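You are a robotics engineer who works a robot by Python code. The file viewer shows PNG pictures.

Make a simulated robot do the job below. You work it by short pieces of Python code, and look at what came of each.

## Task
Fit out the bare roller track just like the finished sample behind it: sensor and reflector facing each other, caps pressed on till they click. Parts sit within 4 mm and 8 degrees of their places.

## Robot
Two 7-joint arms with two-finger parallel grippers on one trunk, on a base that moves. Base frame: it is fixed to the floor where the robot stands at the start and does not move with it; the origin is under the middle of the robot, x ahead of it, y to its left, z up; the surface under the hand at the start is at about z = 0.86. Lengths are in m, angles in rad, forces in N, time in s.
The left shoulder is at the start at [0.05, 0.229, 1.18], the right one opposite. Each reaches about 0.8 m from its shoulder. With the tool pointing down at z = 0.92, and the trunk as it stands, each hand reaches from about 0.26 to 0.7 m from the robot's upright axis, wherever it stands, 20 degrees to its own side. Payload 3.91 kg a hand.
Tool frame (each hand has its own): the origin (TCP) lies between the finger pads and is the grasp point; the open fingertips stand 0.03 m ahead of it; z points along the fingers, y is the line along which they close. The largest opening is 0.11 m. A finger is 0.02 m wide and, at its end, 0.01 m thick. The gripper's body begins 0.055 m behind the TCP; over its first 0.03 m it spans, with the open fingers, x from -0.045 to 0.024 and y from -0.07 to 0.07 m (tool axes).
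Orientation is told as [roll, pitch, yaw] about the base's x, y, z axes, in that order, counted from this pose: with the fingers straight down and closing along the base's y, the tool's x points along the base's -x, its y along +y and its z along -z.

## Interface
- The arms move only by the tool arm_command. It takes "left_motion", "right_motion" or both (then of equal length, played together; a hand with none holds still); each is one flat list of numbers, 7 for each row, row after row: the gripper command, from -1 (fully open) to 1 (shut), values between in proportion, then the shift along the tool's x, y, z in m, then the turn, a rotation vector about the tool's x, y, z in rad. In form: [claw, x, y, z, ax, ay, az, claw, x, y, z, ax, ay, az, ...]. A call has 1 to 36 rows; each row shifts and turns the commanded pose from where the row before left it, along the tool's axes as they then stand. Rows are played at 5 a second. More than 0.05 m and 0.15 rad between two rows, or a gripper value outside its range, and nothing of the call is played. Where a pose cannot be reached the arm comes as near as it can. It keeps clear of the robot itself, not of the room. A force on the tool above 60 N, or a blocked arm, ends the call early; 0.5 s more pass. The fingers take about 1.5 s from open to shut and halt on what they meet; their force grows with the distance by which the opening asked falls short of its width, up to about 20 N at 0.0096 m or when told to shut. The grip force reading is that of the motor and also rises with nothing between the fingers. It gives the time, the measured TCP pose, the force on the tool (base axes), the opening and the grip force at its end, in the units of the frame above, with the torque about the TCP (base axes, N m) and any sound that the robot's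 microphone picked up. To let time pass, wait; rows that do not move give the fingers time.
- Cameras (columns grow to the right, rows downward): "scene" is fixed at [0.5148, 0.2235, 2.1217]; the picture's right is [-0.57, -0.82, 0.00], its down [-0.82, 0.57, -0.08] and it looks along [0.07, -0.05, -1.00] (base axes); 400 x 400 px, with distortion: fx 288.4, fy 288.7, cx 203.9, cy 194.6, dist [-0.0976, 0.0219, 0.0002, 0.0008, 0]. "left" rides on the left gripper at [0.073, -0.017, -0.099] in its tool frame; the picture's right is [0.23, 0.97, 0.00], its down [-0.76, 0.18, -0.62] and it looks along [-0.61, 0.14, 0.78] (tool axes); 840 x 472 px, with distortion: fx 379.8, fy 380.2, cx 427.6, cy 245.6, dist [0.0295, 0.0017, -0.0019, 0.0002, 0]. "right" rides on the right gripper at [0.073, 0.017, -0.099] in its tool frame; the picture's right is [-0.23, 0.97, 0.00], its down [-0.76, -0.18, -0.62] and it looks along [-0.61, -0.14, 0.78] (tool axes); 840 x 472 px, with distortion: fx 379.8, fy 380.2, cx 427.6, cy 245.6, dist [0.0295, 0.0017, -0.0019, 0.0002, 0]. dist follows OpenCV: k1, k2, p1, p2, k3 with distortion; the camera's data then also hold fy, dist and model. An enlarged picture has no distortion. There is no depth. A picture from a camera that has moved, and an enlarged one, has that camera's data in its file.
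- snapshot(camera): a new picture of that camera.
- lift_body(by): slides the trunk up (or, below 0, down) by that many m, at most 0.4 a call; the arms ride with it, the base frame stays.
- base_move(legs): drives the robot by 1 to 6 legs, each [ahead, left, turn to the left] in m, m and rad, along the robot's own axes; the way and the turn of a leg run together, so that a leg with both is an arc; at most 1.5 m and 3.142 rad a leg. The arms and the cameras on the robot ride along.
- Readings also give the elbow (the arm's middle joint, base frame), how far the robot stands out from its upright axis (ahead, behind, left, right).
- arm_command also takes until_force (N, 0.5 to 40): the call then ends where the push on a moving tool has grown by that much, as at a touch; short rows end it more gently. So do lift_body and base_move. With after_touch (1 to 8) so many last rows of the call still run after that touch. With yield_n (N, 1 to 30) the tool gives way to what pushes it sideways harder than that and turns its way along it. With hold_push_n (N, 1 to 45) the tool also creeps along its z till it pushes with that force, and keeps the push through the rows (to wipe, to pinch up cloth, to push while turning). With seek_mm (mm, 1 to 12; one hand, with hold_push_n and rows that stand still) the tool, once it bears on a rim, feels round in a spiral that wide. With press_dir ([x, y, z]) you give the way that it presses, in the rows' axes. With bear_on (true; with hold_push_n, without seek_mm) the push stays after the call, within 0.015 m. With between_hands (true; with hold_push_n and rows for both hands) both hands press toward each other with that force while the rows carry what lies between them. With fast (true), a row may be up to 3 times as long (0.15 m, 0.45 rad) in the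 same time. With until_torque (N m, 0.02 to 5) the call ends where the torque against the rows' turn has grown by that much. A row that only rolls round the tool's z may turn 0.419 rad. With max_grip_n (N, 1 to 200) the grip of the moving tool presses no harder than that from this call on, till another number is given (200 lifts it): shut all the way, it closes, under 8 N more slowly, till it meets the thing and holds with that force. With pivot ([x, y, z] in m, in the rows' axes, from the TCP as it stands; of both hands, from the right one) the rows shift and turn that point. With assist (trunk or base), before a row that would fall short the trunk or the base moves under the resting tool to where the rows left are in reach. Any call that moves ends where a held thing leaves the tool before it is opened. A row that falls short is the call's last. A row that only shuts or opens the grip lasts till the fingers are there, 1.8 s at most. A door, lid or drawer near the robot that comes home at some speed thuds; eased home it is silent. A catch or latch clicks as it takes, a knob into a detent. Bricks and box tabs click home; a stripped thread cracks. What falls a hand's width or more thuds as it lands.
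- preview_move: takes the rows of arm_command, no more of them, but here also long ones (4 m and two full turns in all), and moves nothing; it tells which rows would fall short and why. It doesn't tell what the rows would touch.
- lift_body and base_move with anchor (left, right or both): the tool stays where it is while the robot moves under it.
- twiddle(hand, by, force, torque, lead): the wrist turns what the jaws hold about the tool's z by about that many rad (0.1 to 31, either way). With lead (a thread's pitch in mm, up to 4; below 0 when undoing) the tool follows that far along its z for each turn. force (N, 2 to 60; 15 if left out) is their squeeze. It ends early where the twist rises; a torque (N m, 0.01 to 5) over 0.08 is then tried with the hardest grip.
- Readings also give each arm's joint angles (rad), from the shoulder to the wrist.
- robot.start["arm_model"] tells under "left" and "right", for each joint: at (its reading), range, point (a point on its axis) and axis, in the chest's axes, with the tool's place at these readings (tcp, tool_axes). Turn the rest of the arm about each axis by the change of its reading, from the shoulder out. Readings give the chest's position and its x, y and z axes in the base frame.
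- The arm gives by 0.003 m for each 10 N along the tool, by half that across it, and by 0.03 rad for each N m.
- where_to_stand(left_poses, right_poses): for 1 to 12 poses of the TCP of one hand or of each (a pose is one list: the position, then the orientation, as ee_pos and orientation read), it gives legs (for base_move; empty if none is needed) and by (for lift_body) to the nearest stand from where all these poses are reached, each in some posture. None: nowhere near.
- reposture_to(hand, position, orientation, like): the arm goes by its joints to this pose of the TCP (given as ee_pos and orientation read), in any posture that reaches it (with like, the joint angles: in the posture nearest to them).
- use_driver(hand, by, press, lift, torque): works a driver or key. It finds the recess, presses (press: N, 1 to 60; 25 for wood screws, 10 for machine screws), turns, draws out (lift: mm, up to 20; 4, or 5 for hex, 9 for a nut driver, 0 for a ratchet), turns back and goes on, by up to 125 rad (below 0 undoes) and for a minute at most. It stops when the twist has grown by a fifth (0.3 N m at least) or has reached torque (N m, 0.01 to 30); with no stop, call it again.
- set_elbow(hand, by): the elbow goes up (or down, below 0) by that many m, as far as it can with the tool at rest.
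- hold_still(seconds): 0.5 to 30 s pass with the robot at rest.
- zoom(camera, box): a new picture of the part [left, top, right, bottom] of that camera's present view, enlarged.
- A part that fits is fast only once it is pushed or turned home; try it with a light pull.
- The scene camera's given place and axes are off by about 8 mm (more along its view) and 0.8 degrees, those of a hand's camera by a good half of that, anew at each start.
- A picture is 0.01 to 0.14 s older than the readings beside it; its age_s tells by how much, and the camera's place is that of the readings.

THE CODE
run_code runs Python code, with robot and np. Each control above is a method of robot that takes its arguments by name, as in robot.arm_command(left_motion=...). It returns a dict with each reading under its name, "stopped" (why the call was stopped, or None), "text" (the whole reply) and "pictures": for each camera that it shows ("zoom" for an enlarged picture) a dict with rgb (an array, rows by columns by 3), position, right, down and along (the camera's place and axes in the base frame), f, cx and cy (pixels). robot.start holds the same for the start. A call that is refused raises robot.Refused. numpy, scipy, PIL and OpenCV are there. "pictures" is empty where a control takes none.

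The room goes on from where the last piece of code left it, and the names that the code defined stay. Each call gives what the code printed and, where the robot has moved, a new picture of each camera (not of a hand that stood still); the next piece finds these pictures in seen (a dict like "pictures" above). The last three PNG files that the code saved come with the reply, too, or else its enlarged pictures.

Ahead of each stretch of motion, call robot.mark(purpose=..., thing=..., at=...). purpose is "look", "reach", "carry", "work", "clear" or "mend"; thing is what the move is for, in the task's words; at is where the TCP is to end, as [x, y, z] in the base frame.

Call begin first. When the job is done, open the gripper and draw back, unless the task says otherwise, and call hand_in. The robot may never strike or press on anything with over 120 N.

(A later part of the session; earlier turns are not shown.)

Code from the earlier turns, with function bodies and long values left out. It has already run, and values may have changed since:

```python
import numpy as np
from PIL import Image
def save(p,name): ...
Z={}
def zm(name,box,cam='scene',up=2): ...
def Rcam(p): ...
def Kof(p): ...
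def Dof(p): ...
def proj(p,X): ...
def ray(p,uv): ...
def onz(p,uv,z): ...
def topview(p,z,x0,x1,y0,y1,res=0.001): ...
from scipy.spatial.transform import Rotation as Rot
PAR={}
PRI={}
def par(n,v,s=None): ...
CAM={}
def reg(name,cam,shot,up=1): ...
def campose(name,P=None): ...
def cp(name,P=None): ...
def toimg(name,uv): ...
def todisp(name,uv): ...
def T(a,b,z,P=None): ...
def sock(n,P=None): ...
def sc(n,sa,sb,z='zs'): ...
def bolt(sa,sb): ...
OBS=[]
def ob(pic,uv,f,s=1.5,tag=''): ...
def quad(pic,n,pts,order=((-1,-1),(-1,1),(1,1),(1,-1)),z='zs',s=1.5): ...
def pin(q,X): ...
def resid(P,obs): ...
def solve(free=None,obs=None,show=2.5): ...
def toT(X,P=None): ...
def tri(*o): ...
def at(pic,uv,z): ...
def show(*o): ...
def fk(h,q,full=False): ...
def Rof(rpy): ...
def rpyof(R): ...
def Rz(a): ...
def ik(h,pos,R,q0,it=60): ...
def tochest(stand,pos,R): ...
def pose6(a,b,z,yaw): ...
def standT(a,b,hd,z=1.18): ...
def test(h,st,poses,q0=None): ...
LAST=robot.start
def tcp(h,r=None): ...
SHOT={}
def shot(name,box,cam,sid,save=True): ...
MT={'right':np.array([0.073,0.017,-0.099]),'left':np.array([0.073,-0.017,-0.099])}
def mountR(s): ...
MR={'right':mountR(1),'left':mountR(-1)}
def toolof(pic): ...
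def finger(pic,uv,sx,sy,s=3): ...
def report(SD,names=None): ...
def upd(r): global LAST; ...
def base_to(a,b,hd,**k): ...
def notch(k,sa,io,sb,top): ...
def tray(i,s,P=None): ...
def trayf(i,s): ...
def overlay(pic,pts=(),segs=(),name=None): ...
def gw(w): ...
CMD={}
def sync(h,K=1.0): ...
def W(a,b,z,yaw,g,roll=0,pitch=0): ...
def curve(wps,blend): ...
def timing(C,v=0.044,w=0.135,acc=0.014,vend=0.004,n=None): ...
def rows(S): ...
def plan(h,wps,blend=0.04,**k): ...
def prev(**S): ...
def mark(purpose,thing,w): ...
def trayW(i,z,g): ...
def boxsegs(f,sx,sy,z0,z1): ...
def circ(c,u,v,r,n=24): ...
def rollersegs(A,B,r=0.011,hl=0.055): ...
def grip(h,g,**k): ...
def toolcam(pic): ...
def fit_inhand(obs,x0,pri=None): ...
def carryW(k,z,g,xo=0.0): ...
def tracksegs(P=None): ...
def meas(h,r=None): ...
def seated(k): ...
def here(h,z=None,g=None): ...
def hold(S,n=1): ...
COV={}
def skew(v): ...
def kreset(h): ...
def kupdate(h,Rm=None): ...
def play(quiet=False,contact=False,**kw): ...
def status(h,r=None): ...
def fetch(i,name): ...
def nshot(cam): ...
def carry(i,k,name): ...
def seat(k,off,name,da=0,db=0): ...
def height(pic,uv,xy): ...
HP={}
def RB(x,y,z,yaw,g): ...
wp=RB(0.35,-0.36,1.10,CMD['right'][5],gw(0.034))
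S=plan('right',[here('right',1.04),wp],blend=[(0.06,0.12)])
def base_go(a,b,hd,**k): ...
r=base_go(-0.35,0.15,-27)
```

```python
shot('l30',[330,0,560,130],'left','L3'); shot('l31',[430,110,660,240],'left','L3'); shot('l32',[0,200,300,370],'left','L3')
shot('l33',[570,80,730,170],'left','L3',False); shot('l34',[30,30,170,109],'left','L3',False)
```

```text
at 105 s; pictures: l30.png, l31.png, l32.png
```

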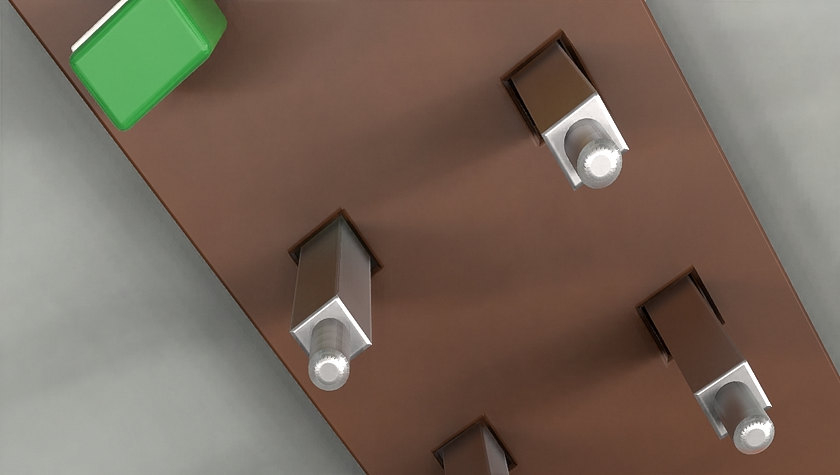

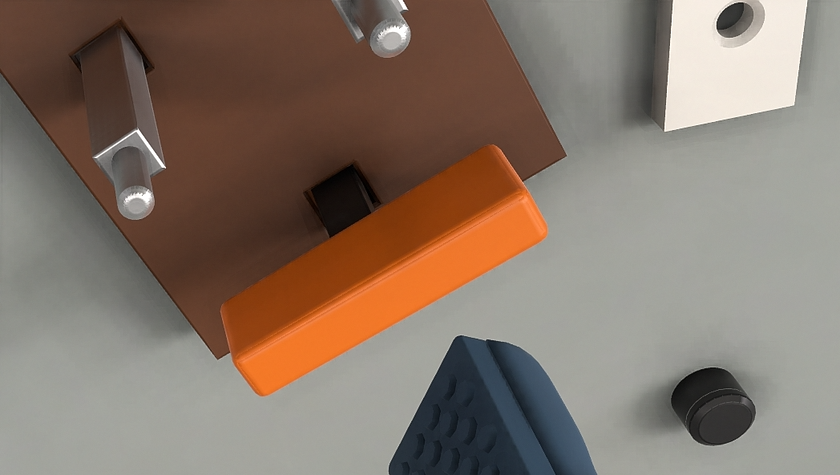

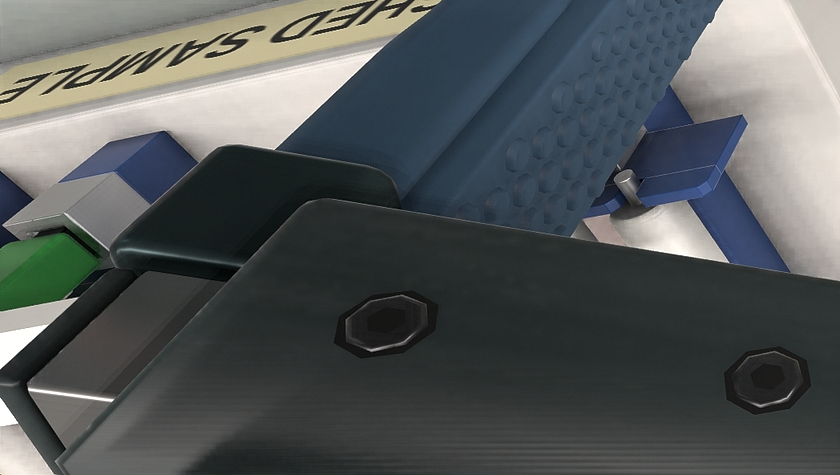

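```python
for n,v in dict(ha=0.2443,hb=0.3853,hth=0.407,hx=0.122,hy=0.055,hz=0.877,hh=0.008,ps=0.006,pz=0.9355,pt=0.957,sx=0.007,sy=0.04,sz=0.935,sz0=0.905,gx=0.008,gy=0.012,gz=0.93,gz0=0.886).items(): par(n,v)
GRID=dict(A=(-0.03,-0.03),B=(0.03,-0.03),C=(-0.03,0.03),D=(0.03,0.03),stop=(0.09,0),green=(-0.09,-0.03),yellow=(-0.09,0.03))
for n in GRID: par('du'+n,0,0.0006); par('dv'+n,0,0.0006)
par('dth_stop',0,0.02)
def H(u,v,z,P=None):
    P=P or PAR; c,s=np.cos(P['hth']),np.sin(P['hth']); return T(P['ha']+c*u-s*v,P['hb']+s*u+c*v,z,P)
def hp(n,su,sv,kx,ky,kz,own=True):
    def f(P):
        u,v=GRID[n]; x,y=su*P[kx],sv*P[ky]
        if own: u+=P['du'+n]; v+=P['dv'+n]
        if n=='stop' and own: x,y=x-P['dth_stop']*y,y+P['dth_stop']*x
        return H(u+x,v+y,P[kz],P)
    return f
oo=((-1,-1),(-1,1),(1,1),(1,-1))
def hq(pic,n,pts,k,own=True,s=1.5):
    for uv,o in zip(pts,oo):
        if uv is not None: ob(pic,uv,hp(n,*o,*k,own),s,f'{n}{k[2]}{o}')
SH=('ps','ps','pz'); HO=('hh','hh','hz')
hq('l30','A',[(290,332),(337,295),(373,346)],SH); hq('l30','A',[(288,251),(342,208),(383,267)],HO,False)
hq('l30','C',[(541,135),(596,93),(629,149),(575,190)],SH); hq('l30','C',[(500,80),(562,29),None,(539,147)],HO,False)
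hq('l30','D',[(694,396),(746,361),(772,406),(721,440)],SH); hq('l30','D',[(636,306),(693,266),(724,324),(667,364)],HO,False)
hq('l31','B',[(93,157),(136,129),(166,168)],SH); hq('l31','B',[(69,55),(122,19),(154,69)],HO,False)
for pic,n,uv in [('l30','A',(329,372)),('l30','C',(601,165)),('l30','D',(755,435)),('l31','B',(136,203)),('s10','A',(554,479)),('s10','B',(370,307)),('s10','C',(374,665)),('s10','D',(191,493))]: ob(pic,uv,hp(n,0,0,'ps','ps','pt'),2.5,'pin'+n)
for n,p,h in [('A',[(614,486),(583,520),None,(583,454)],[(702,511),(658,555)]),('B',[(434,318),(403,351),None,(403,285)],[(532,350),(488,394)]),('C',[(439,670),(409,703),None,(409,637)],[(539,686),(495,731)]),('D',[(259,500),(228,534),None,(229,467)],[(367,523),(323,568)])]:
    hq('s10',n,p,SH,s=2.5); hq('s10',n,h,HO,False,2.5)
def hc(su,sv): return lambda P:H(su*P['hx'],sv*P['hy'],P['hz'],P)
for pic,uv,o in [('l31',(219,360),(1,-1)),('l31',(567,156),(1,1)),('l11',(199,103),(-1,-1)),('l11',(660,211),(-1,1)),('s3',(727,530),(-1,-1)),('s3',(533,737),(-1,1)),('s3',(281,111),(1,-1)),('s3',(85,315),(1,1)),('l22',(581,172),(-1,1))]: ob(pic,uv,hc(*o),2,'hc')
hq('l31','stop',[(234,357),(527,189),(551,234),(262,399)],('sx','sy','sz'),s=3); hq('l31','stop',[(219,306),(495,141)],('sx','sy','sz0'),s=3)
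hq('s3','stop',[(255,168),(108,324),(81,297),(230,142)],('sx','sy','sz'),s=3); hq('s3','stop',[(284,181),(137,333)],('sx','sy','sz0'),s=3)
G=('gx','gy','gz'); G0=('gx','gy','gz0')
hq('l30','green',[(66,58),None,(215,52),(124,134)],G,s=3)
hq('l11','green',[(196,341),(307,361),(294,408),(188,385)],G,s=3); hq('l11','green',[(230,215),(333,237)],G0,s=3)
hq('l11','yellow',[(461,398),(573,417),(555,464),(453,442)],G,s=3); hq('l11','yellow',[(482,272),(582,292)],G0,s=3)
hq('s3','green',[None,None,(557,526),(604,480)],G,s=3); hq('s3','yellow',[None,None,(444,647),(491,598)],G,s=3)
SD=solve(); report(SD)
```

```text
rms 0.6502384946123061
  off s3 hc [3.6304 2.8769]
  off s3 hc [3.2619 3.0346]
scene_t0 -0.0035±0.0031 | scene_w0 -0.0072±0.0028 | scene_t1 -0.0042±0.0034 | scene_w1 -0.0035±0.0025 | scene_t2 0.0147±0.0012 | scene_w2 -0.0064±0.0011 | left_t0 0.0040±0.0003 | left_w0 0.0082±0.0019 | left_t1 0.0005±0.0005 | left_w1 0.0039±0.0016 | left_t2 -0.0061±0.0009 | left_w2 -0.0059±0.0011 | right_t0 -0.0018±0.0003 | right_w0 0.0002±0.0021 | right_t1 -0.0018±0.0005 | right_w1 -0.0012±0.0018 | right_t2 0.0076±0.0008 | right_w2 0.0034±0.0012 | ox 0.5474±0.0004 | oy 0.1733±0.0003 | th -0.1845±0.0011 | p 0.0380±0.0000 | A 0.0750±0.0001 | Bs 0.1900±0.0001 | w 0.0247±0.0001 | zs 0.9037±0.0010 | zc 0.8823±0.0010 | z0 0.8593±0.0010 | bolt 0.0300±0.0001 | zb 0.8848±0.0010 | Bp 0.1330±0.0001 | Bn 0.0570±0.0001 | fx 0.0096±0.0001 | fz 0.0296±0.0006 | fy 0.0006±0.0002 | Pi 0.0575±0.0002 | Po 0.0613±0.0002 | zn 0.9093±0.0011 | nw 0.0034±0.0001 | zp 0.9193±0.0011 | ntw 0.0061±0.0002 | ra 0.0436±0.0004 | rb -0.3828±0.0004 | rth -0.0008±0.0019 | rp 0.0400±0.0001 | rz 0.8789±0.0011 | rl 0.0660±0.0002 | ha 0.2414±0.0004 | hb 0.3830±0.0005 | hth 0.4080±0.0017 | hx 0.1226±0.0005 | hy 0.0545±0.0003 | hz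 0.8809±0.0012 | hh 0.0081±0.0001 | ps 0.0058±0.0001 | pz 0.9415±0.0013 | pt 0.9619±0.0013 | sx 0.0070±0.0004 | sy 0.0389±0.0003 | sz 0.9413±0.0024 | sz0 0.9151±0.0026 | gx 0.0078±0.0002 | gy 0.0120±0.0002 | gz 0.9288±0.0012 | gz0 0.8881±0.0014 | duA -0.0000±0.0002 | dvA -0.0000±0.0002 | duB -0.0004±0.0003 | dvB -0.0000±0.0002 | duC -0.0001±0.0002 | dvC -0.0003±0.0002 | duD -0.0001±0.0003 | dvD -0.0003±0.0002 | dustop 0.0060±0.0013 | dvstop 0.0003±0.0003 | dugreen 0.0002±0.0003 | dvgreen 0.0001±0.0003 | duyellow 0.0001±0.0004 | dvyellow 0.0001±0.0003 | dth_stop -0.0013±0.0075
at 105 s; pictures: none, as the robot has not moved
```

```python
OBS[:]=[o for o in OBS if not(o[0]=='s3' and o[4]=='hc' and o[1][1]>250)]
PRI['dustop']=(0.006,0.005)
SD=solve(); report(SD,['ha','hb','hth','hz','pz','pt','sx','sy','sz','sz0','gz','gz0','dustop','dvstop','ox','oy','th','zs'])
def toH(X):
    t=toT(X); c,s=np.cos(PAR['hth']),np.sin(PAR['hth']); da,db=t[:,0]-PAR['ha'],t[:,1]-PAR['hb']; return np.c_[c*da+s*db,-s*da+c*db,t[:,2]]
print(toH(at('l31',[(304,192),(356,160),(381,204)],PAR['hz']))); print(toH(at('s10',[(251,251),(209,294)],PAR['hz'])))
print(toH(at('l11',[(257,190),(323,205),(503,247),(567,261)],PAR['hz'])))
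def partsegs():
    s=[]
    for n in 'ABCD': u,v=GRID[n]; s+=boxsegs(lambda x,y,z:H(u+x+PAR['du'+n],v+y+PAR['dv'+n],z),0.006,0.006,PAR['hz'],PAR['pz'])
    for n in('green','yellow'): u,v=GRID[n]; s+=boxsegs(lambda x,y,z:H(u+x+PAR['du'+n],v+y+PAR['dv'+n],z),PAR['gx'],PAR['gy'],PAR['gz0'],PAR['gz'])
    s+=boxsegs(lambda x,y,z:H(0.09+x+PAR['dustop'],y+PAR['dvstop'],z),PAR['sx'],PAR['sy'],PAR['sz0'],PAR['sz'])
    return s
for n in('l31','l11'): overlay(n,[],partsegs())
zm('s14',[200,78,230,115]); reg('s14','scene','S',2)
```

```text
rms 0.5288859477389777
ha 0.2414±0.0004 | hb 0.3833±0.0005 | hth 0.4087±0.0017 | hz 0.8813±0.0012 | pz 0.9416±0.0013 | pt 0.9620±0.0013 | sx 0.0073±0.0004 | sy 0.0395±0.0003 | sz 0.9350±0.0021 | sz0 0.9087±0.0024 | gz 0.9282±0.0012 | gz0 0.8874±0.0014 | dustop 0.0103±0.0011 | dvstop 0.0002±0.0003 | ox 0.5473±0.0005 | oy 0.1733±0.0004 | th -0.1846±0.0012 | zs 0.9036±0.0010
[[ 0.0916 -0.0074  0.8813]
 [ 0.0916  0.0085  0.8813]
 [ 0.1075  0.008   0.8813]]
[[ 0.0917 -0.0078  0.8813]
 [ 0.0918  0.0073  0.8813]]
[[-0.1014 -0.0374  0.8813]
 [-0.1014 -0.0218  0.8813]
 [-0.101   0.0216  0.8813]
 [-0.1011  0.0373  0.8813]]
at 105 s; pictures: l31.png, l11.png, s14.png
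```

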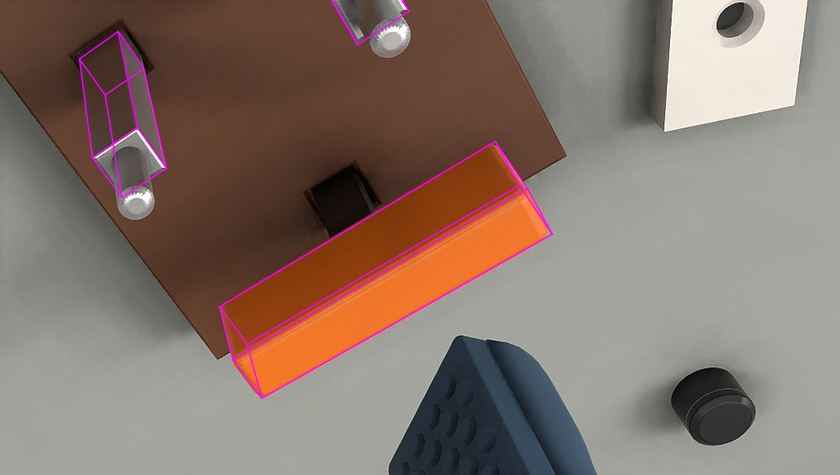

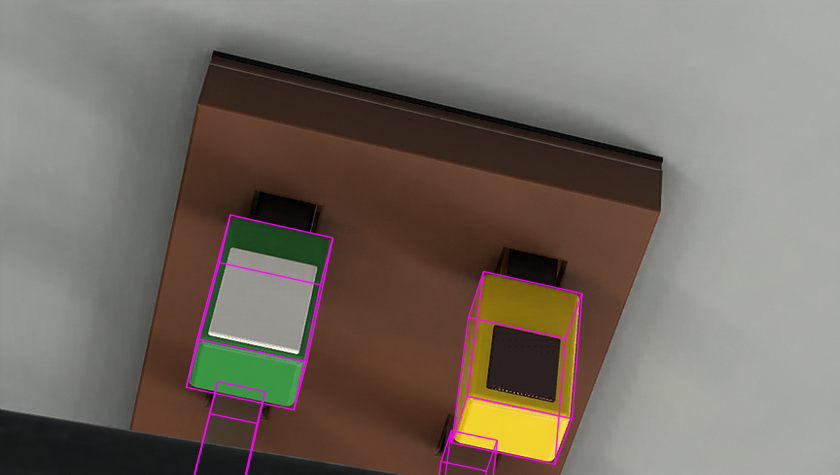

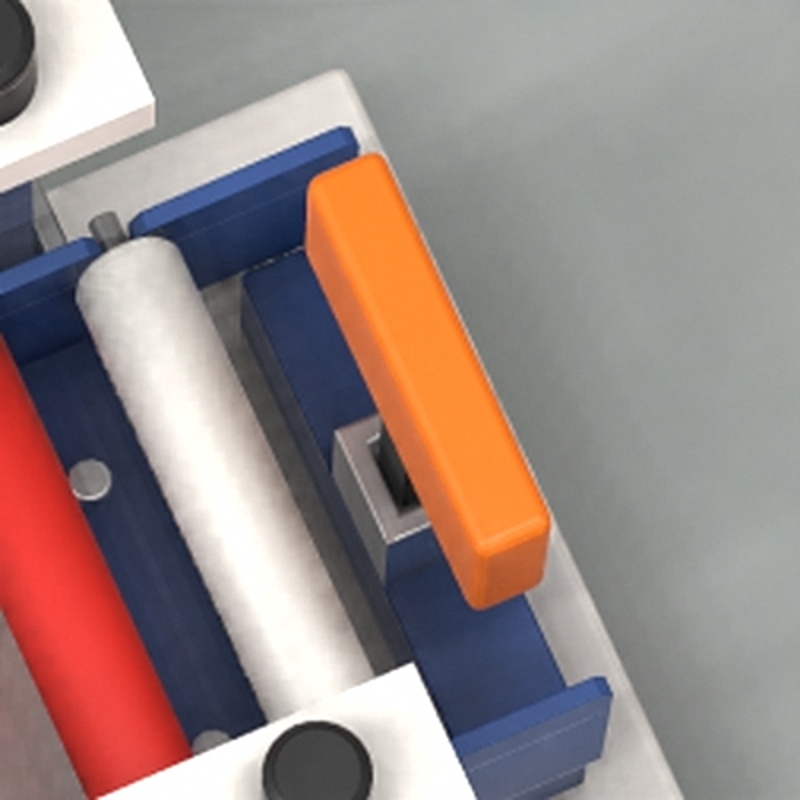

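```python
OBS[:]=[o for o in OBS if o[4]!='hc']
par('hx0',0.118); GRID['stop']=(0.1,0); par('dustop',0,0.001)
def hc(su,sv): return lambda P:H(P['hx'] if su>0 else -P['hx0'],sv*P['hy'],P['hz'],P)
for pic,uv,o in [('l31',(219,360),(1,-1)),('l31',(567,156),(1,1)),('l11',(199,103),(-1,-1)),('l11',(660,211),(-1,1)),('s3',(727,530),(-1,-1)),('s3',(533,737),(-1,1)),('s3',(281,111),(1,-1)),('s3',(85,315),(1,1)),('l22',(581,172),(-1,1))]: ob(pic,uv,hc(*o),2,'hc')
hq('l31','stop',[(304,192),(356,160),(381,204)],HO,False,2); hq('s10','stop',[(251,251),(209,294)],HO,False,2.5)
hq('l11','green',[(257,190),(323,205)],HO,False,2); hq('l11','yellow',[(503,247),(567,261)],HO,False,2); hq('l22','yellow',[(429,212),(500,229)],HO,False,2)
SD=solve(); report(SD,['ha','hb','hth','hx','hx0','hz','pz','pt','sx','sy','sz','sz0','gx','gy','gz','gz0','dustop','dvstop','dugreen','duyellow','dvgreen','dvyellow','ox','oy','th','zs','z0','left_t0','left_t1','left_t2','left_w0','left_w1','left_w2'])
st=standT(-0.3497,0.1495,-26.9)
def p6(a,b,z,yawdeg): return list(T(a,b,z))+[0,0,PAR['th']+np.radians(yawdeg)]
q0=LAST['left_joint angles']
print('plan A'); test('left',st,[p6(0.17,0.32,0.935,23.4),p6(0.05,0.15,1.0,100),p6(-0.075,-0.057,0.96,180)],q0)
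print('plan B'); test('left',st,[p6(0.17,0.32,0.935,-156.6),p6(-0.075,-0.057,0.96,0)],q0)
print('plan C'); test('left',st,[p6(0.17,0.32,0.935,-66.6),p6(-0.075,-0.057,0.96,90)],q0)
print('plan D'); test('left',st,[p6(0.17,0.32,0.935,23.4),p6(0.05,0.15,1.0,-80),p6(-0.075,-0.057,0.96,-180)],q0)
```

```text
rms 0.5093131875330527
ha 0.2413±0.0004 | hb 0.3833±0.0004 | hth 0.4090±0.0015 | hx 0.1249±0.0004 | hx0 0.1197±0.0004 | hz 0.8789±0.0012 | pz 0.9402±0.0012 | pt 0.9608±0.0013 | sx 0.0073±0.0004 | sy 0.0395±0.0003 | sz 0.9339±0.0017 | sz0 0.9075±0.0020 | gx 0.0077±0.0002 | gy 0.0120±0.0002 | gz 0.9294±0.0012 | gz0 0.8887±0.0013 | dustop 0.0001±0.0007 | dvstop 0.0002±0.0003 | dugreen -0.0000±0.0003 | duyellow 0.0000±0.0004 | dvgreen 0.0001±0.0002 | dvyellow -0.0001±0.0003 | ox 0.5476±0.0004 | oy 0.1731±0.0003 | th -0.1850±0.0011 | zs 0.9037±0.0010 | z0 0.8594±0.0010 | left_t0 0.0041±0.0003 | left_t1 0.0003±0.0005 | left_t2 -0.0060±0.0009 | left_w0 0.0072±0.0019 | left_w1 0.0038±0.0015 | left_w2 -0.0062±0.0011
plan A
[0.17  0.32  0.935] e 0.000 [ 1.71  1.38 -1.91  1.95  1.52 -1.38  1.45] d 0.375 elb [0.13 0.53 0.  ] tcp [ 0.39  0.39 -0.24]
[0.05 0.15 1.  ] e 0.058 [ 2.4   0.62 -2.54  2.04  2.21 -1.    2.97] d 0.354 elb [0.24 0.4  0.18] tcp [ 0.36  0.18 -0.18]
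[-0.075 -0.057  0.96 ] e 0.306 [ 1.5   0.65 -2.54  2.48  2.83  0.94  2.97] d 0.235 elb [ 0.3   0.41 -0.03] tcp [ 0.34 -0.06 -0.22]
plan B
[0.17  0.32  0.935] e 0.000 [ 1.68  1.38 -1.87  1.95  1.52 -1.38 -1.69] d 0.375 elb [0.13 0.53 0.  ] tcp [ 0.39  0.39 -0.24]
[-0.075 -0.057  0.96 ] e 0.000 [ 1.6   0.1  -1.7   1.81  1.57 -1.45  2.18] d 0.409 elb [0.36 0.24 0.01] tcp [ 0.34 -0.06 -0.22]
plan C
[0.17  0.32  0.935] e 0.000 [ 1.69  1.38 -1.89  1.95  1.52 -1.38 -0.12] d 0.375 elb [0.13 0.53 0.  ] tcp [ 0.39  0.39 -0.24]
[-0.075 -0.057  0.96 ] e 0.102 [ 0.56 -0.12 -0.83  1.73  0.42 -1.98  2.97] d 0.426 elb [ 0.22  0.18 -0.25] tcp [ 0.34 -0.06 -0.22]
plan D
[0.17  0.32  0.935] e 0.000 [ 1.71  1.38 -1.91  1.95  1.52 -1.38  1.45] d 0.375 elb [0.13 0.53 0.  ] tcp [ 0.39  0.39 -0.24]
[0.05 0.15 1.  ] e 0.000 [ 1.79  0.91 -1.78  2.21  1.66 -1.46  0.36] d 0.309 elb [0.25 0.46 0.04] tcp [ 0.36  0.18 -0.18]
[-0.075 -0.057  0.96 ] e 0.000 [ 1.64  0.09 -1.73  1.81  1.6  -1.41 -0.96] d 0.409 elb [0.36 0.24 0.02] tcp [ 0.34 -0.06 -0.22]
at 105 s; pictures: none, as the robot has not moved
```

```python
def HW(n,z,yawdeg,g,du=0,dv=0):
    u,v=GRID[n]; X=H(u+PAR['du'+n]+du,v+PAR['dv'+n]+dv,z); return np.r_[X,0,0,PAR['th']+PAR['hth']+np.radians(yawdeg),g]
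def go(h,wps,blend=0.04,purpose=None,thing=None,check=True,tk={},**kw):
    S=plan(h,wps,blend,**tk)
    if check:
        t=prev(**{h:S})
        if t!='every row is in reach': print('NOT PLAYED:',t); return None
    if purpose: mark(purpose,thing,wps[-1])
    return play(**{h:S},**kw)
w=HW('green',0.972,0,gw(0.036))
r=go('left',[HW('green',1.04,0,gw(0.036)),w],[(0.08,0.04)],'reach','reflector')
shot('l40',[290,60,570,218],'left','L4',False); overlay('l40',[],partsegs())
```

```text
left: T(0.1704,0.3204,0.9720) rp(0.003,0.001) yawT 23.40 F[0.2, 0.7, -0.3] M[0.03, -0.02, -0.02] w 0.0365 gf 0.0 t=107.4 
   innov mm [-0.2  0.3  0. ] mrad [ 2.4  2.1 -0.6] rows 11
at 107 s; pictures: scene, left, l40.png
```

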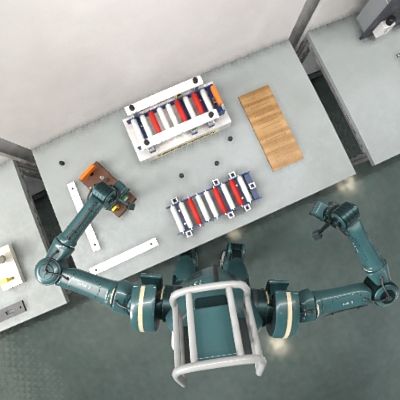

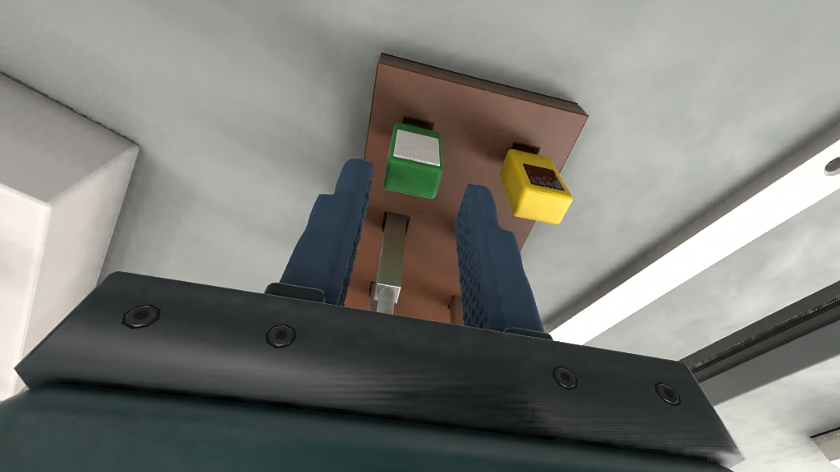

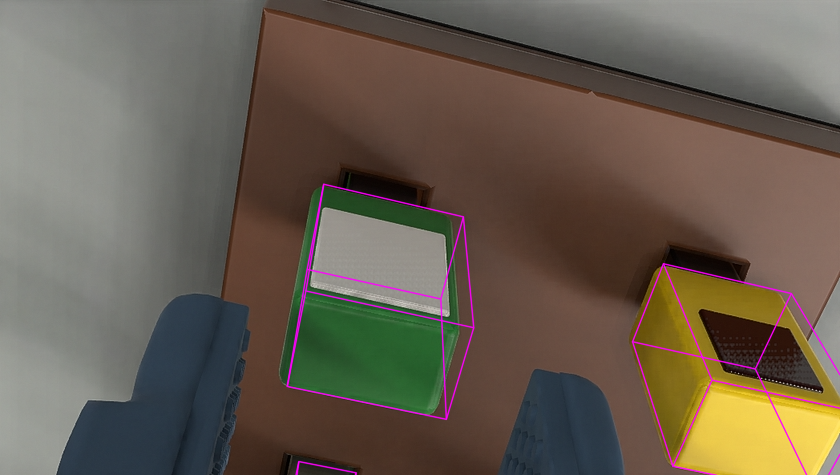

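```python
def shotprior(sid,pic):
    h=CAM[pic][0]; (p,R),wd=SHOT[sid]; q=Z[pic]; U,_,Vt=np.linalg.svd(Rcam(q)); Rc=U@Vt
    dt=Rc.T@(p+R@MT[h]-q['position'])/2; dw=Rot.from_matrix(Rc.T@R@MR[h]).as_rotvec()/2
    for i in range(3): par(f'{sid}_t{i}',dt[i],0.0006); par(f'{sid}_w{i}',dw[i],0.001)
done=set()
for pic,(cam,sid,up) in CAM.items():
    if cam!='scene' and sid in SHOT and sid not in done: shotprior(sid,pic); done.add(sid)
_shot=shot
def shot(name,box,cam,sid,save=True):
    new=sid not in SHOT; p=_shot(name,box,cam,sid,save)
    if new and cam!='scene': shotprior(sid,name)
    return p
def used():
    s={CAM[o[0]][1] for o in OBS}
    return [n for n in PAR if not(n[0] in 'RL' and n[1].isdigit()) or n.split('_')[0] in s]
finger('l40',(249,306),1,-1); finger('l40',(533,369),1,1)
ob('l40',(263,10),hc(-1,-1),2,'hc')
hq('l40','green',[(341,164),(434,186)],HO,False,2); hq('l40','yellow',[(668,243),(750,262)],HO,False,2)
hq('l40','green',[(297,294),(462,328),(437,418),(277,384)],G,s=3); hq('l40','green',[(314,184),(455,216)],G0,s=3)
hq('l40','yellow',[(704,380),None,None,(667,467)],G,s=3); hq('l40','yellow',[(659,264),(784,292)],G0,s=3)
SD=solve(used()); report(SD,['ha','hb','hth','hz','pz','gx','gy','gz','gz0','dugreen','dvgreen','ox','oy','th','zs','z0','left_t0','left_t1','left_t2','left_w0','left_w1','left_w2'])
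def truetool(pic):
    pos,Rc=campose(pic); q=toolcam(pic); R=Rc@Rcam(q).T; return pos-R@q['position'],R
p,R=truetool('l40'); print(toH(p),toH(CMD['left'][:3]))
```

```text
rms 0.5076479157410526
ha 0.2413±0.0004 | hb 0.3834±0.0004 | hth 0.4087±0.0014 | hz 0.8793±0.0010 | pz 0.9405±0.0012 | gx 0.0076±0.0001 | gy 0.0119±0.0001 | gz 0.9299±0.0010 | gz0 0.8891±0.0011 | dugreen 0.0001±0.0002 | dvgreen 0.0001±0.0002 | ox 0.5480±0.0004 | oy 0.1730±0.0003 | th -0.1865±0.0010 | zs 0.9038±0.0009 | z0 0.8595±0.0010 | left_t0 0.0043±0.0003 | left_t1 0.0002±0.0005 | left_t2 -0.0059±0.0008 | left_w0 0.0068±0.0016 | left_w1 0.0023±0.0013 | left_w2 -0.0058±0.0010
[[-0.0906 -0.0285  0.9721]] [[-0.0908 -0.029   0.972 ]]
at 107 s; pictures: none, as the robot has not moved
```

```python
w=HW('green',0.9355,0,gw(0.036),dv=-0.0003)
r=go('left',[w],purpose='reach',thing='reflector',tk=dict(vend=0.002))
r=grip('left',1)
shot('l50',[300,90,560,236],'left','L5')
```

```text
left: T(0.1723,0.3204,0.9353) rp(0.002,0.001) yawT 23.50 F[-0.2, -0.5, 0.3] M[0.02, 0.0, -0.01] w 0.0365 gf 0.0 t=108.6 
   innov mm [ 1.5  0.5 -0.2] mrad [1.6 1.9 1.5] rows 4
left: T(0.1711,0.3197,0.9348) rp(-0.001,-0.001) yawT 23.37 F[0.0, -0.6, 0.7] M[-0.01, 0.04, 0.02] w 0.0235 gf 20.5 t=109.1
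at 109 s; pictures: scene, left, l50.png
```

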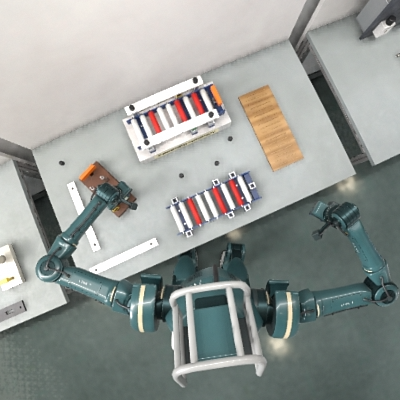

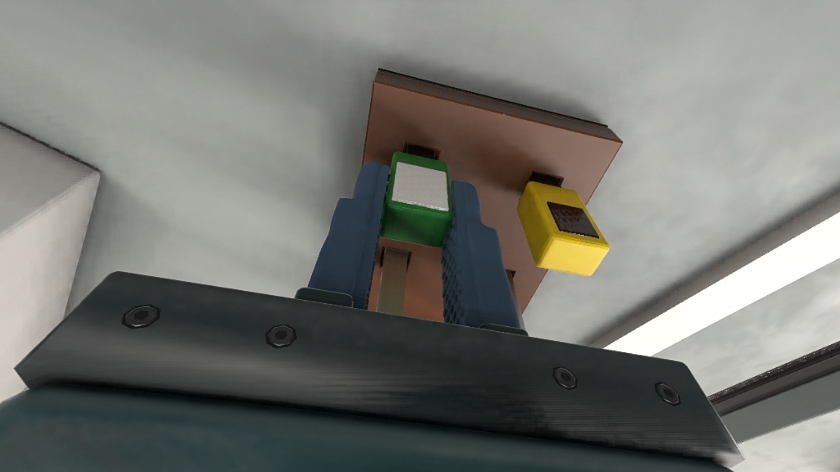

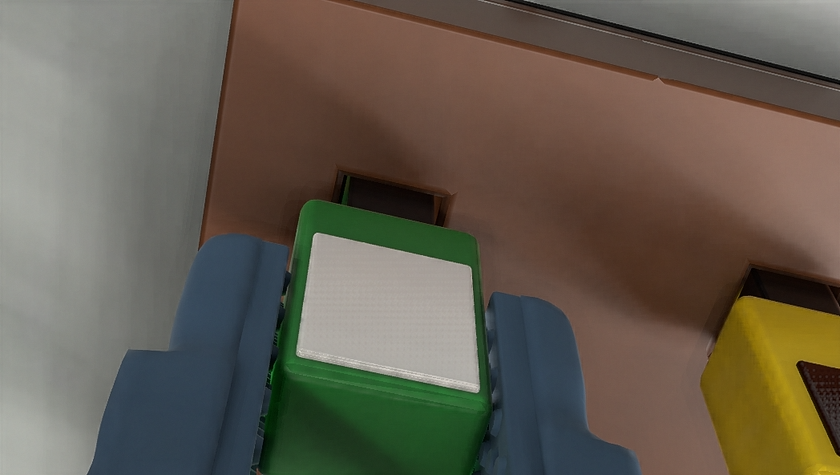

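```python
def SW(n,z,yawdeg,g,da=0,db=0):
    a,b=sock(n); return W(a+da,b+db,z,np.radians(yawdeg),g)
w=SW('SN',0.986,-180,1); b=w.copy(); b[2]=1.04
r=go('left',[here('left',1.04),b,w],[(0.065,0.06),(0.06,0.035)],'carry','reflector',tk=dict(w=0.145))
if r: shot('l60',[300,40,560,186],'left','L6'); shot('l61',[300,130,560,276],'left','L6'); print(r['left_joint angles'])
```

```text
left: T(-0.0758,-0.0575,0.9856) rp(0.001,-0.001) yawT -179.74 F[-0.1, -0.3, -0.6] M[0.02, -0.01, -0.01] w 0.0233 gf 19.8 t=115.5 
   innov mm [-0.9 -0.6 -0.4] mrad [-1.2  0.6  4.5] rows 30
[1.639, 0.079, -1.653, 1.787, 1.621, -1.48, -0.97]
at 115 s; pictures: scene, left, l60.png, l61.png
```

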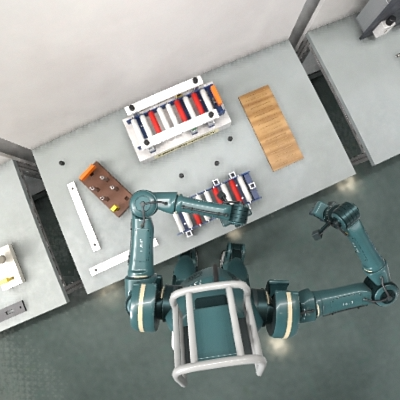

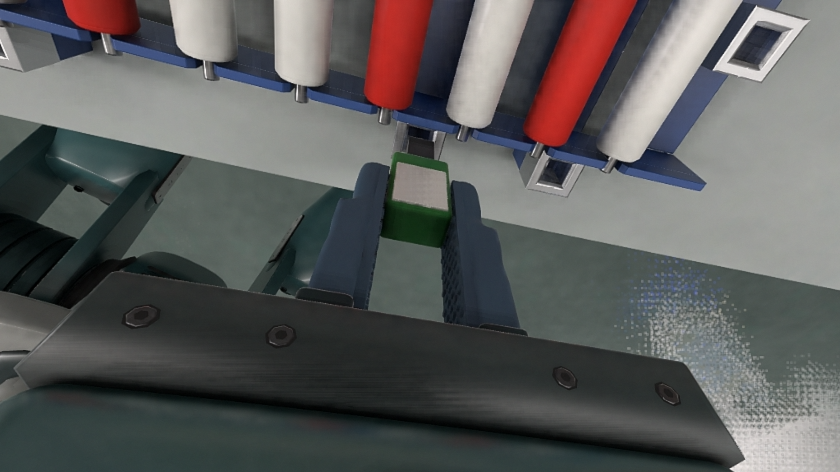

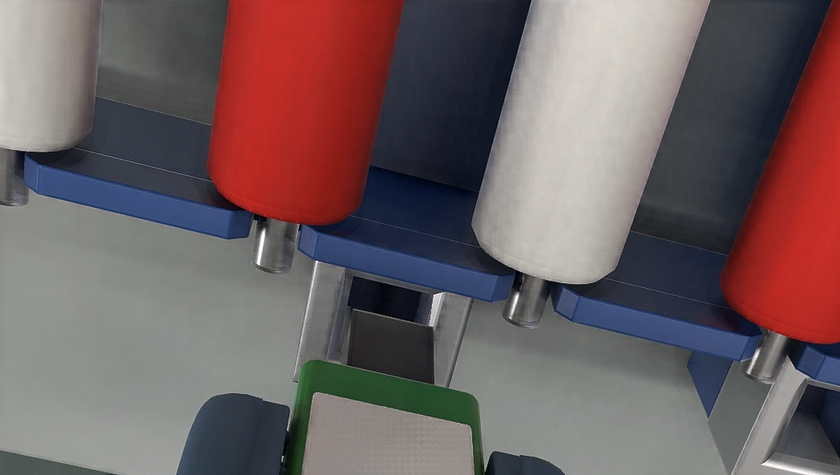

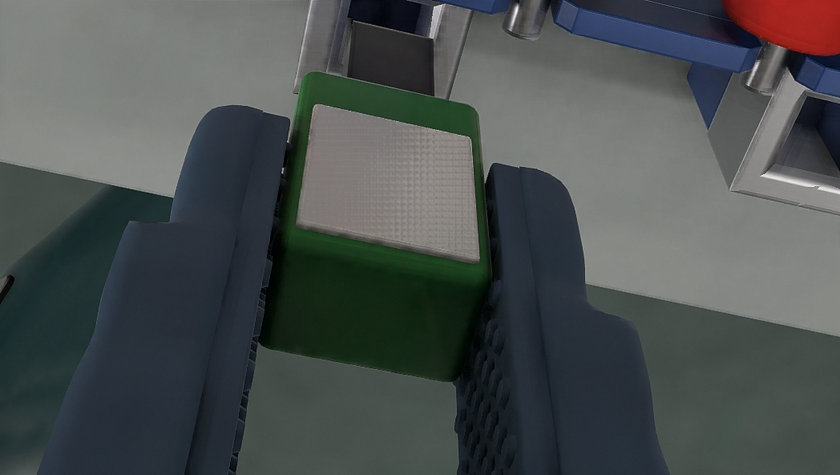

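```python
shot('l62',[490,130,650,220],'left','L6'); shot('l63',[660,0,840,101],'left','L6'); shot('l64',[370,110,480,172],'left','L6')
```

```text
at 115 s; pictures: l62.png, l63.png, l64.png
```

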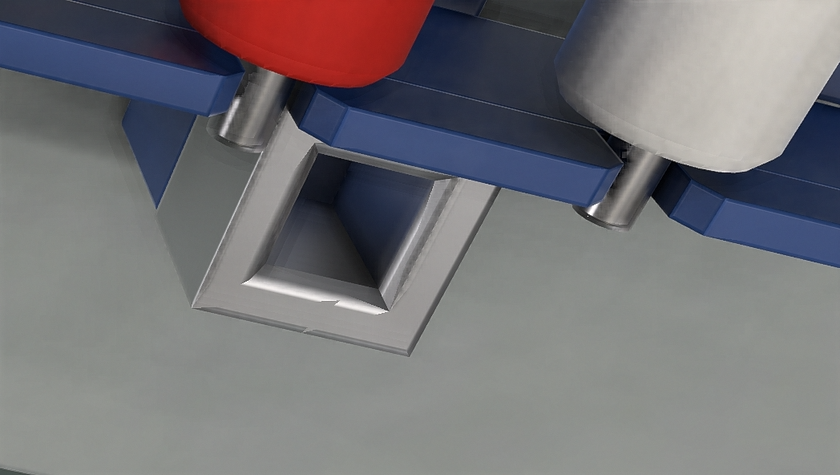

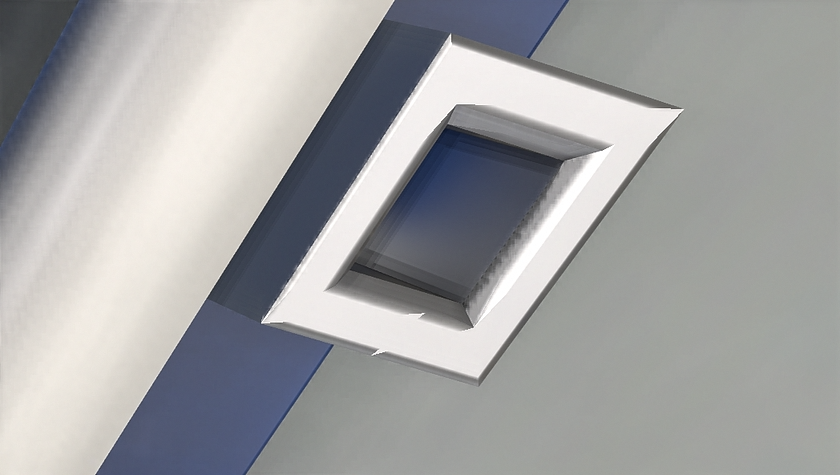

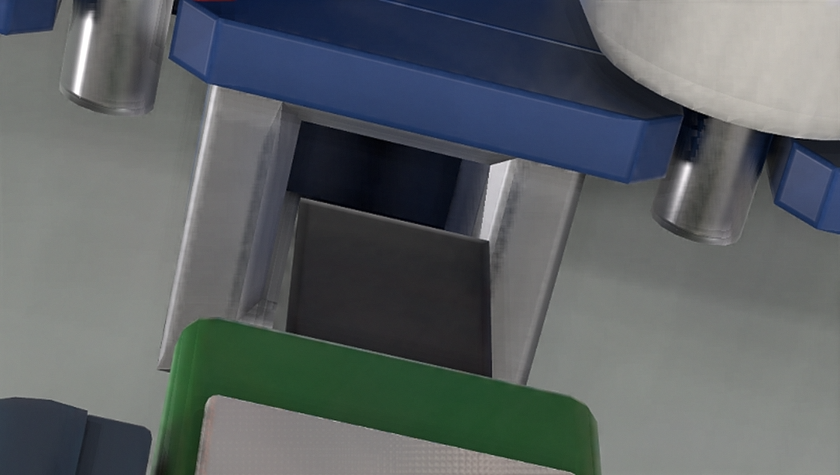

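```python
quad('l62','PN2',[(410,356),(191,308)],s=2); quad('l63','ST',[(480,387),(260,322),(450,33),(685,109)],s=3); quad('l64','SN',[None,(158,370)],s=3)
par('wi',0.0064); par('dzi',0.002,0.0005)
def sci(n,sa,sb):
    def f(P):
        a,b=sock(n,P); return T(a+sa*P['wi'],b+sb*P['wi'],P['zs']-P['dzi'],P)
    return f
ob('l64',(301,121),sci('SN',1,1),3,'in'); ob('l64',(490,164),sci('SN',1,-1),3,'in'); ob('l63',(447,124),sci('ST',1,1),3,'in'); ob('l63',(563,161),sci('ST',1,-1),3,'in'); ob('l63',(467,301),sci('ST',-1,-1),3,'in')
ob('l62',(318,153),sci('PN2',1,1),3,'in'); ob('l62',(379,288),sci('PN2',-1,-1),3,'in')
SD=solve(used()); report(SD,['wi','dzi','ox','oy','th','zs','z0','left_t0','left_t1','left_t2','left_w0','left_w1','left_w2'])
def body(x,pt): return x[:3]+Rot.from_rotvec(x[3:6]).apply(pt)
gx,gy,gh=PAR['gx'],PAR['gy'],PAR['gz']-PAR['gz0']
o=[('l61',uv,(lambda pt:lambda x:body(x,pt))(pt)) for uv,pt in [((258,345),(-gx,-gy,0)),((458,383),(-gx,gy,0)),((282,233),(gx,-gy,0)),((494,278),(gx,gy,0)),((303,69),(gx,-gy,gh)),((480,107),(gx,gy,gh))]]
o+=[('l64',(299,197),lambda x:body(x,(x[7],-x[7],x[6]))),('l64',(489,240),lambda x:body(x,(x[7],x[7],x[6])))]
x=fit_inhand(o,[0,0,0.005,0,0,0,0.066,0.006],lambda x:[x[3]/0.005,x[5]/0.005,x[4]/0.01,(x[2]-0.0052)/0.001,(x[7]-0.0059)/0.0002])
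tip=body(x,(0,0,x[6])); p,R=truetool('l64'); print('tip tool',tip,'tip T',toT(p+R@tip),'tcp',toT(p),'cmd',toT(CMD['left'][:3]),rpyof(R)-[0,0,PAR['th']])
```

```text
rms 0.5108341655194044
wi 0.0064±0.0001 | dzi 0.0017±0.0002 | ox 0.5477±0.0003 | oy 0.1729±0.0003 | th -0.1863±0.0010 | zs 0.9041±0.0008 | z0 0.8598±0.0009 | left_t0 0.0044±0.0002 | left_t1 0.0003±0.0004 | left_t2 -0.0062±0.0007 | left_w0 0.0072±0.0015 | left_w1 0.0022±0.0013 | left_w2 -0.0061±0.0009
inhand [0.0001 0.0003 0.0072 0.0026 0.0027 0.0008 0.0639 0.0061] res [-1.1  0.1  1.1  0.4 -1.7  0.1  1.1 -0.4  1.  -0.2  0.   0.3  0.2 -0.1 -0.4  0.1  0.5  0.2  0.3  2.   0.9]
tip tool [0.0002 0.0002 0.0711] tip T [[-0.075  -0.0572  0.9142]] tcp [[-0.0752 -0.057   0.9854]] cmd [[-0.0749 -0.057   0.9859]] [ 0.0009 -0.0003  3.1457]
at 115 s; pictures: none, as the robot has not moved
```

```python
w=SW('SN',0.9532,-180.1,1,0.0,0.0002)
r=go('left',[w],purpose='carry',thing='reflector',tk=dict(v=0.005,vend=0.002),until_force=9,contact=True)
shot('l70',[330,100,530,212],'left','L7')
```

```text
left: T(-0.0757,-0.0572,0.9535) rp(0.004,-0.007) yawT -179.71 F[-2.4, 0.5, 1.6] M[0.04, 0.13, 0.0] w 0.0233 gf 20.1 t=117.4 
   innov mm [-0.7 -0.4  0.3] mrad [-3.7  6.7  6.8] rows 7
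at 117 s; pictures: scene, left, l70.png
```

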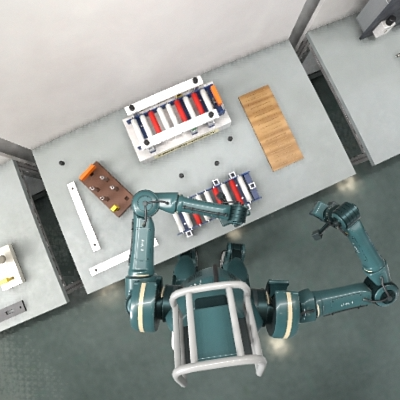

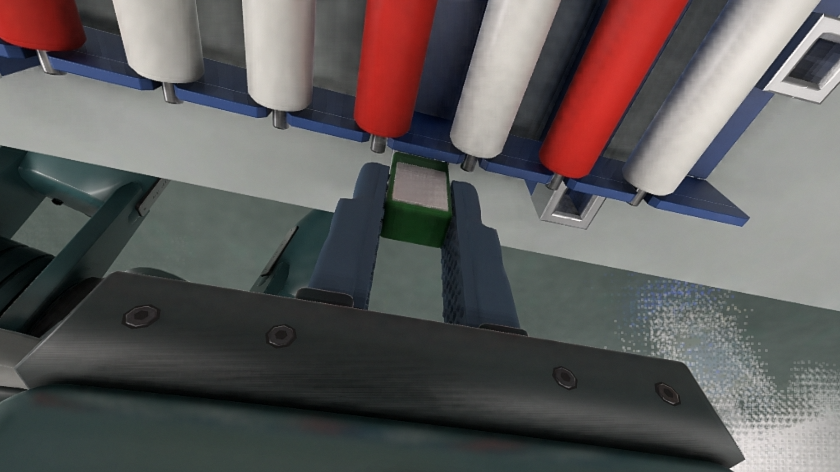

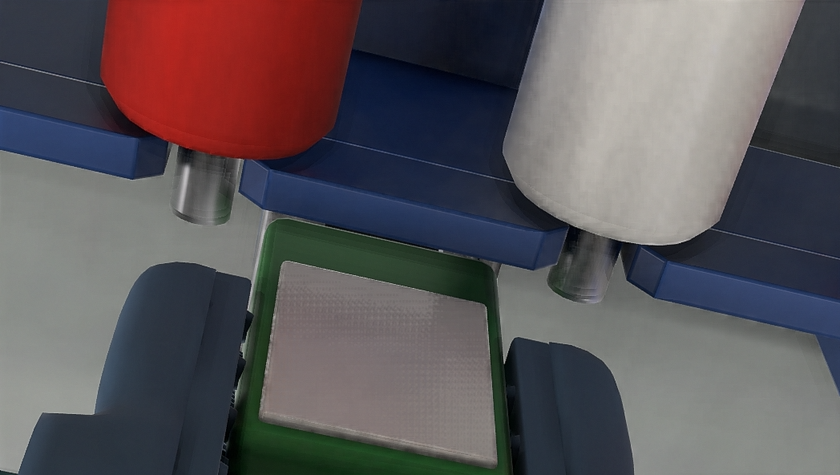

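```python
mark('clear','reflector',CMD['left']); grip('left',gw(0.036))
shot('l80',[330,100,530,212],'left','L8')
w=HW('yellow',0.9355,-180,gw(0.036)); b=w.copy(); b[2]=1.02
r=go('left',[here('left',1.02),b,w],[(0.035,0.07),(0.07,0.04)],'reach','sensor',tk=dict(vend=0.002))
if r: shot('l90',[300,90,560,236],'left','L9',False); overlay('l90',[],partsegs())
```

```text
left: T(-0.0740,-0.0566,0.9526) rp(0.003,0.002) yawT 179.80 F[-0.3, 0.4, -0.1] M[-0.02, -0.01, -0.05] w 0.0363 gf 0.0 t=118.0 
left: T(0.1479,0.3740,0.9350) rp(0.001,0.001) yawT -156.69 F[-0.2, 0.0, 0.3] M[-0.01, -0.01, 0.0] w 0.0363 gf 0.0 t=121.9 
   innov mm [ 1.1 -1.3 -0.5] mrad [-0.4 -1.8 -1.9] rows 18
at 122 s; pictures: scene, left, l80.png, l90.png
```

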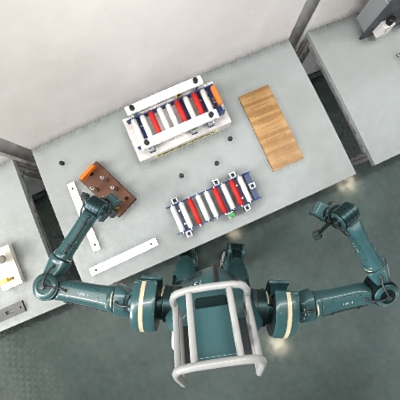

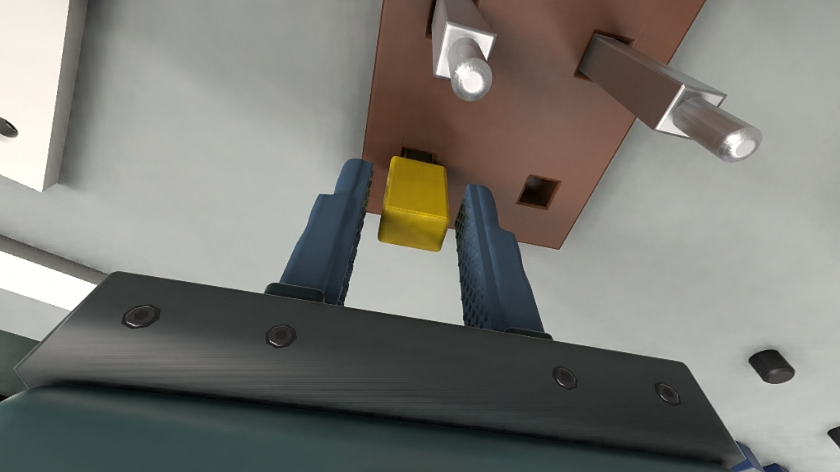

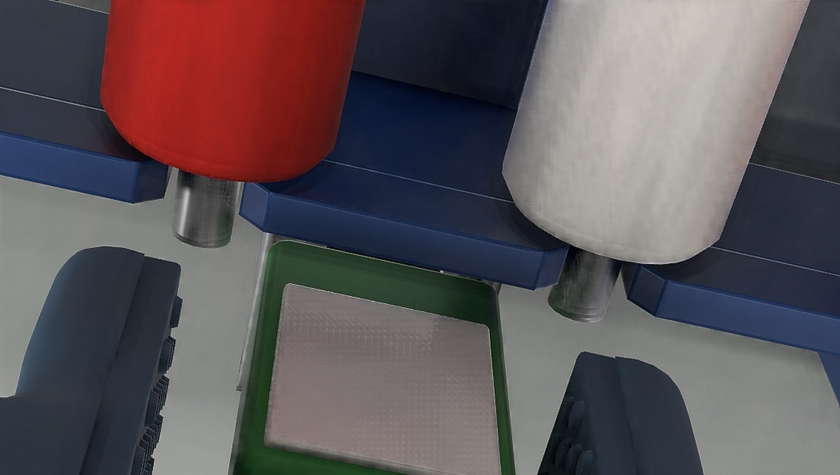

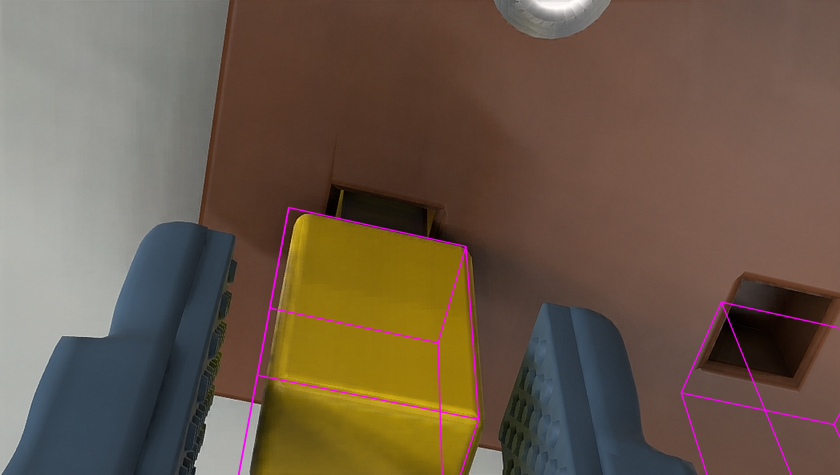

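```python
shot('l91',[400,0,800,225],'left','L9')
grip('left',1)
w=SW('SF',0.986,-180,1); b=w.copy(); b[2]=1.035
r=go('left',[here('left',1.035),b,w],[(0.06,0.07),(0.07,0.035)],'carry','sensor')
if r: shot('l100',[330,100,530,260],'left','L10'); shot('l101',[370,100,480,172],'left','L10'); shot('l102',[490,110,650,200],'left','L10',False)
```

```text
left: T(0.1477,0.3741,0.9352) rp(0.001,0.002) yawT -156.69 F[-0.8, 0.0, -0.7] M[-0.04, -0.01, -0.02] w 0.0231 gf 20.0 t=122.7 
left: T(0.0748,-0.0578,0.9853) rp(-0.001,-0.002) yawT 179.97 F[0.3, -0.3, -0.3] M[0.0, 0.0, 0.01] w 0.0231 gf 20.2 t=126.4 
   innov mm [-0.2 -0.8 -0.7] mrad [ 1.5  1.8 -0.6] rows 16
at 126 s; pictures: scene, left, l91.png, l100.png, l101.png
```

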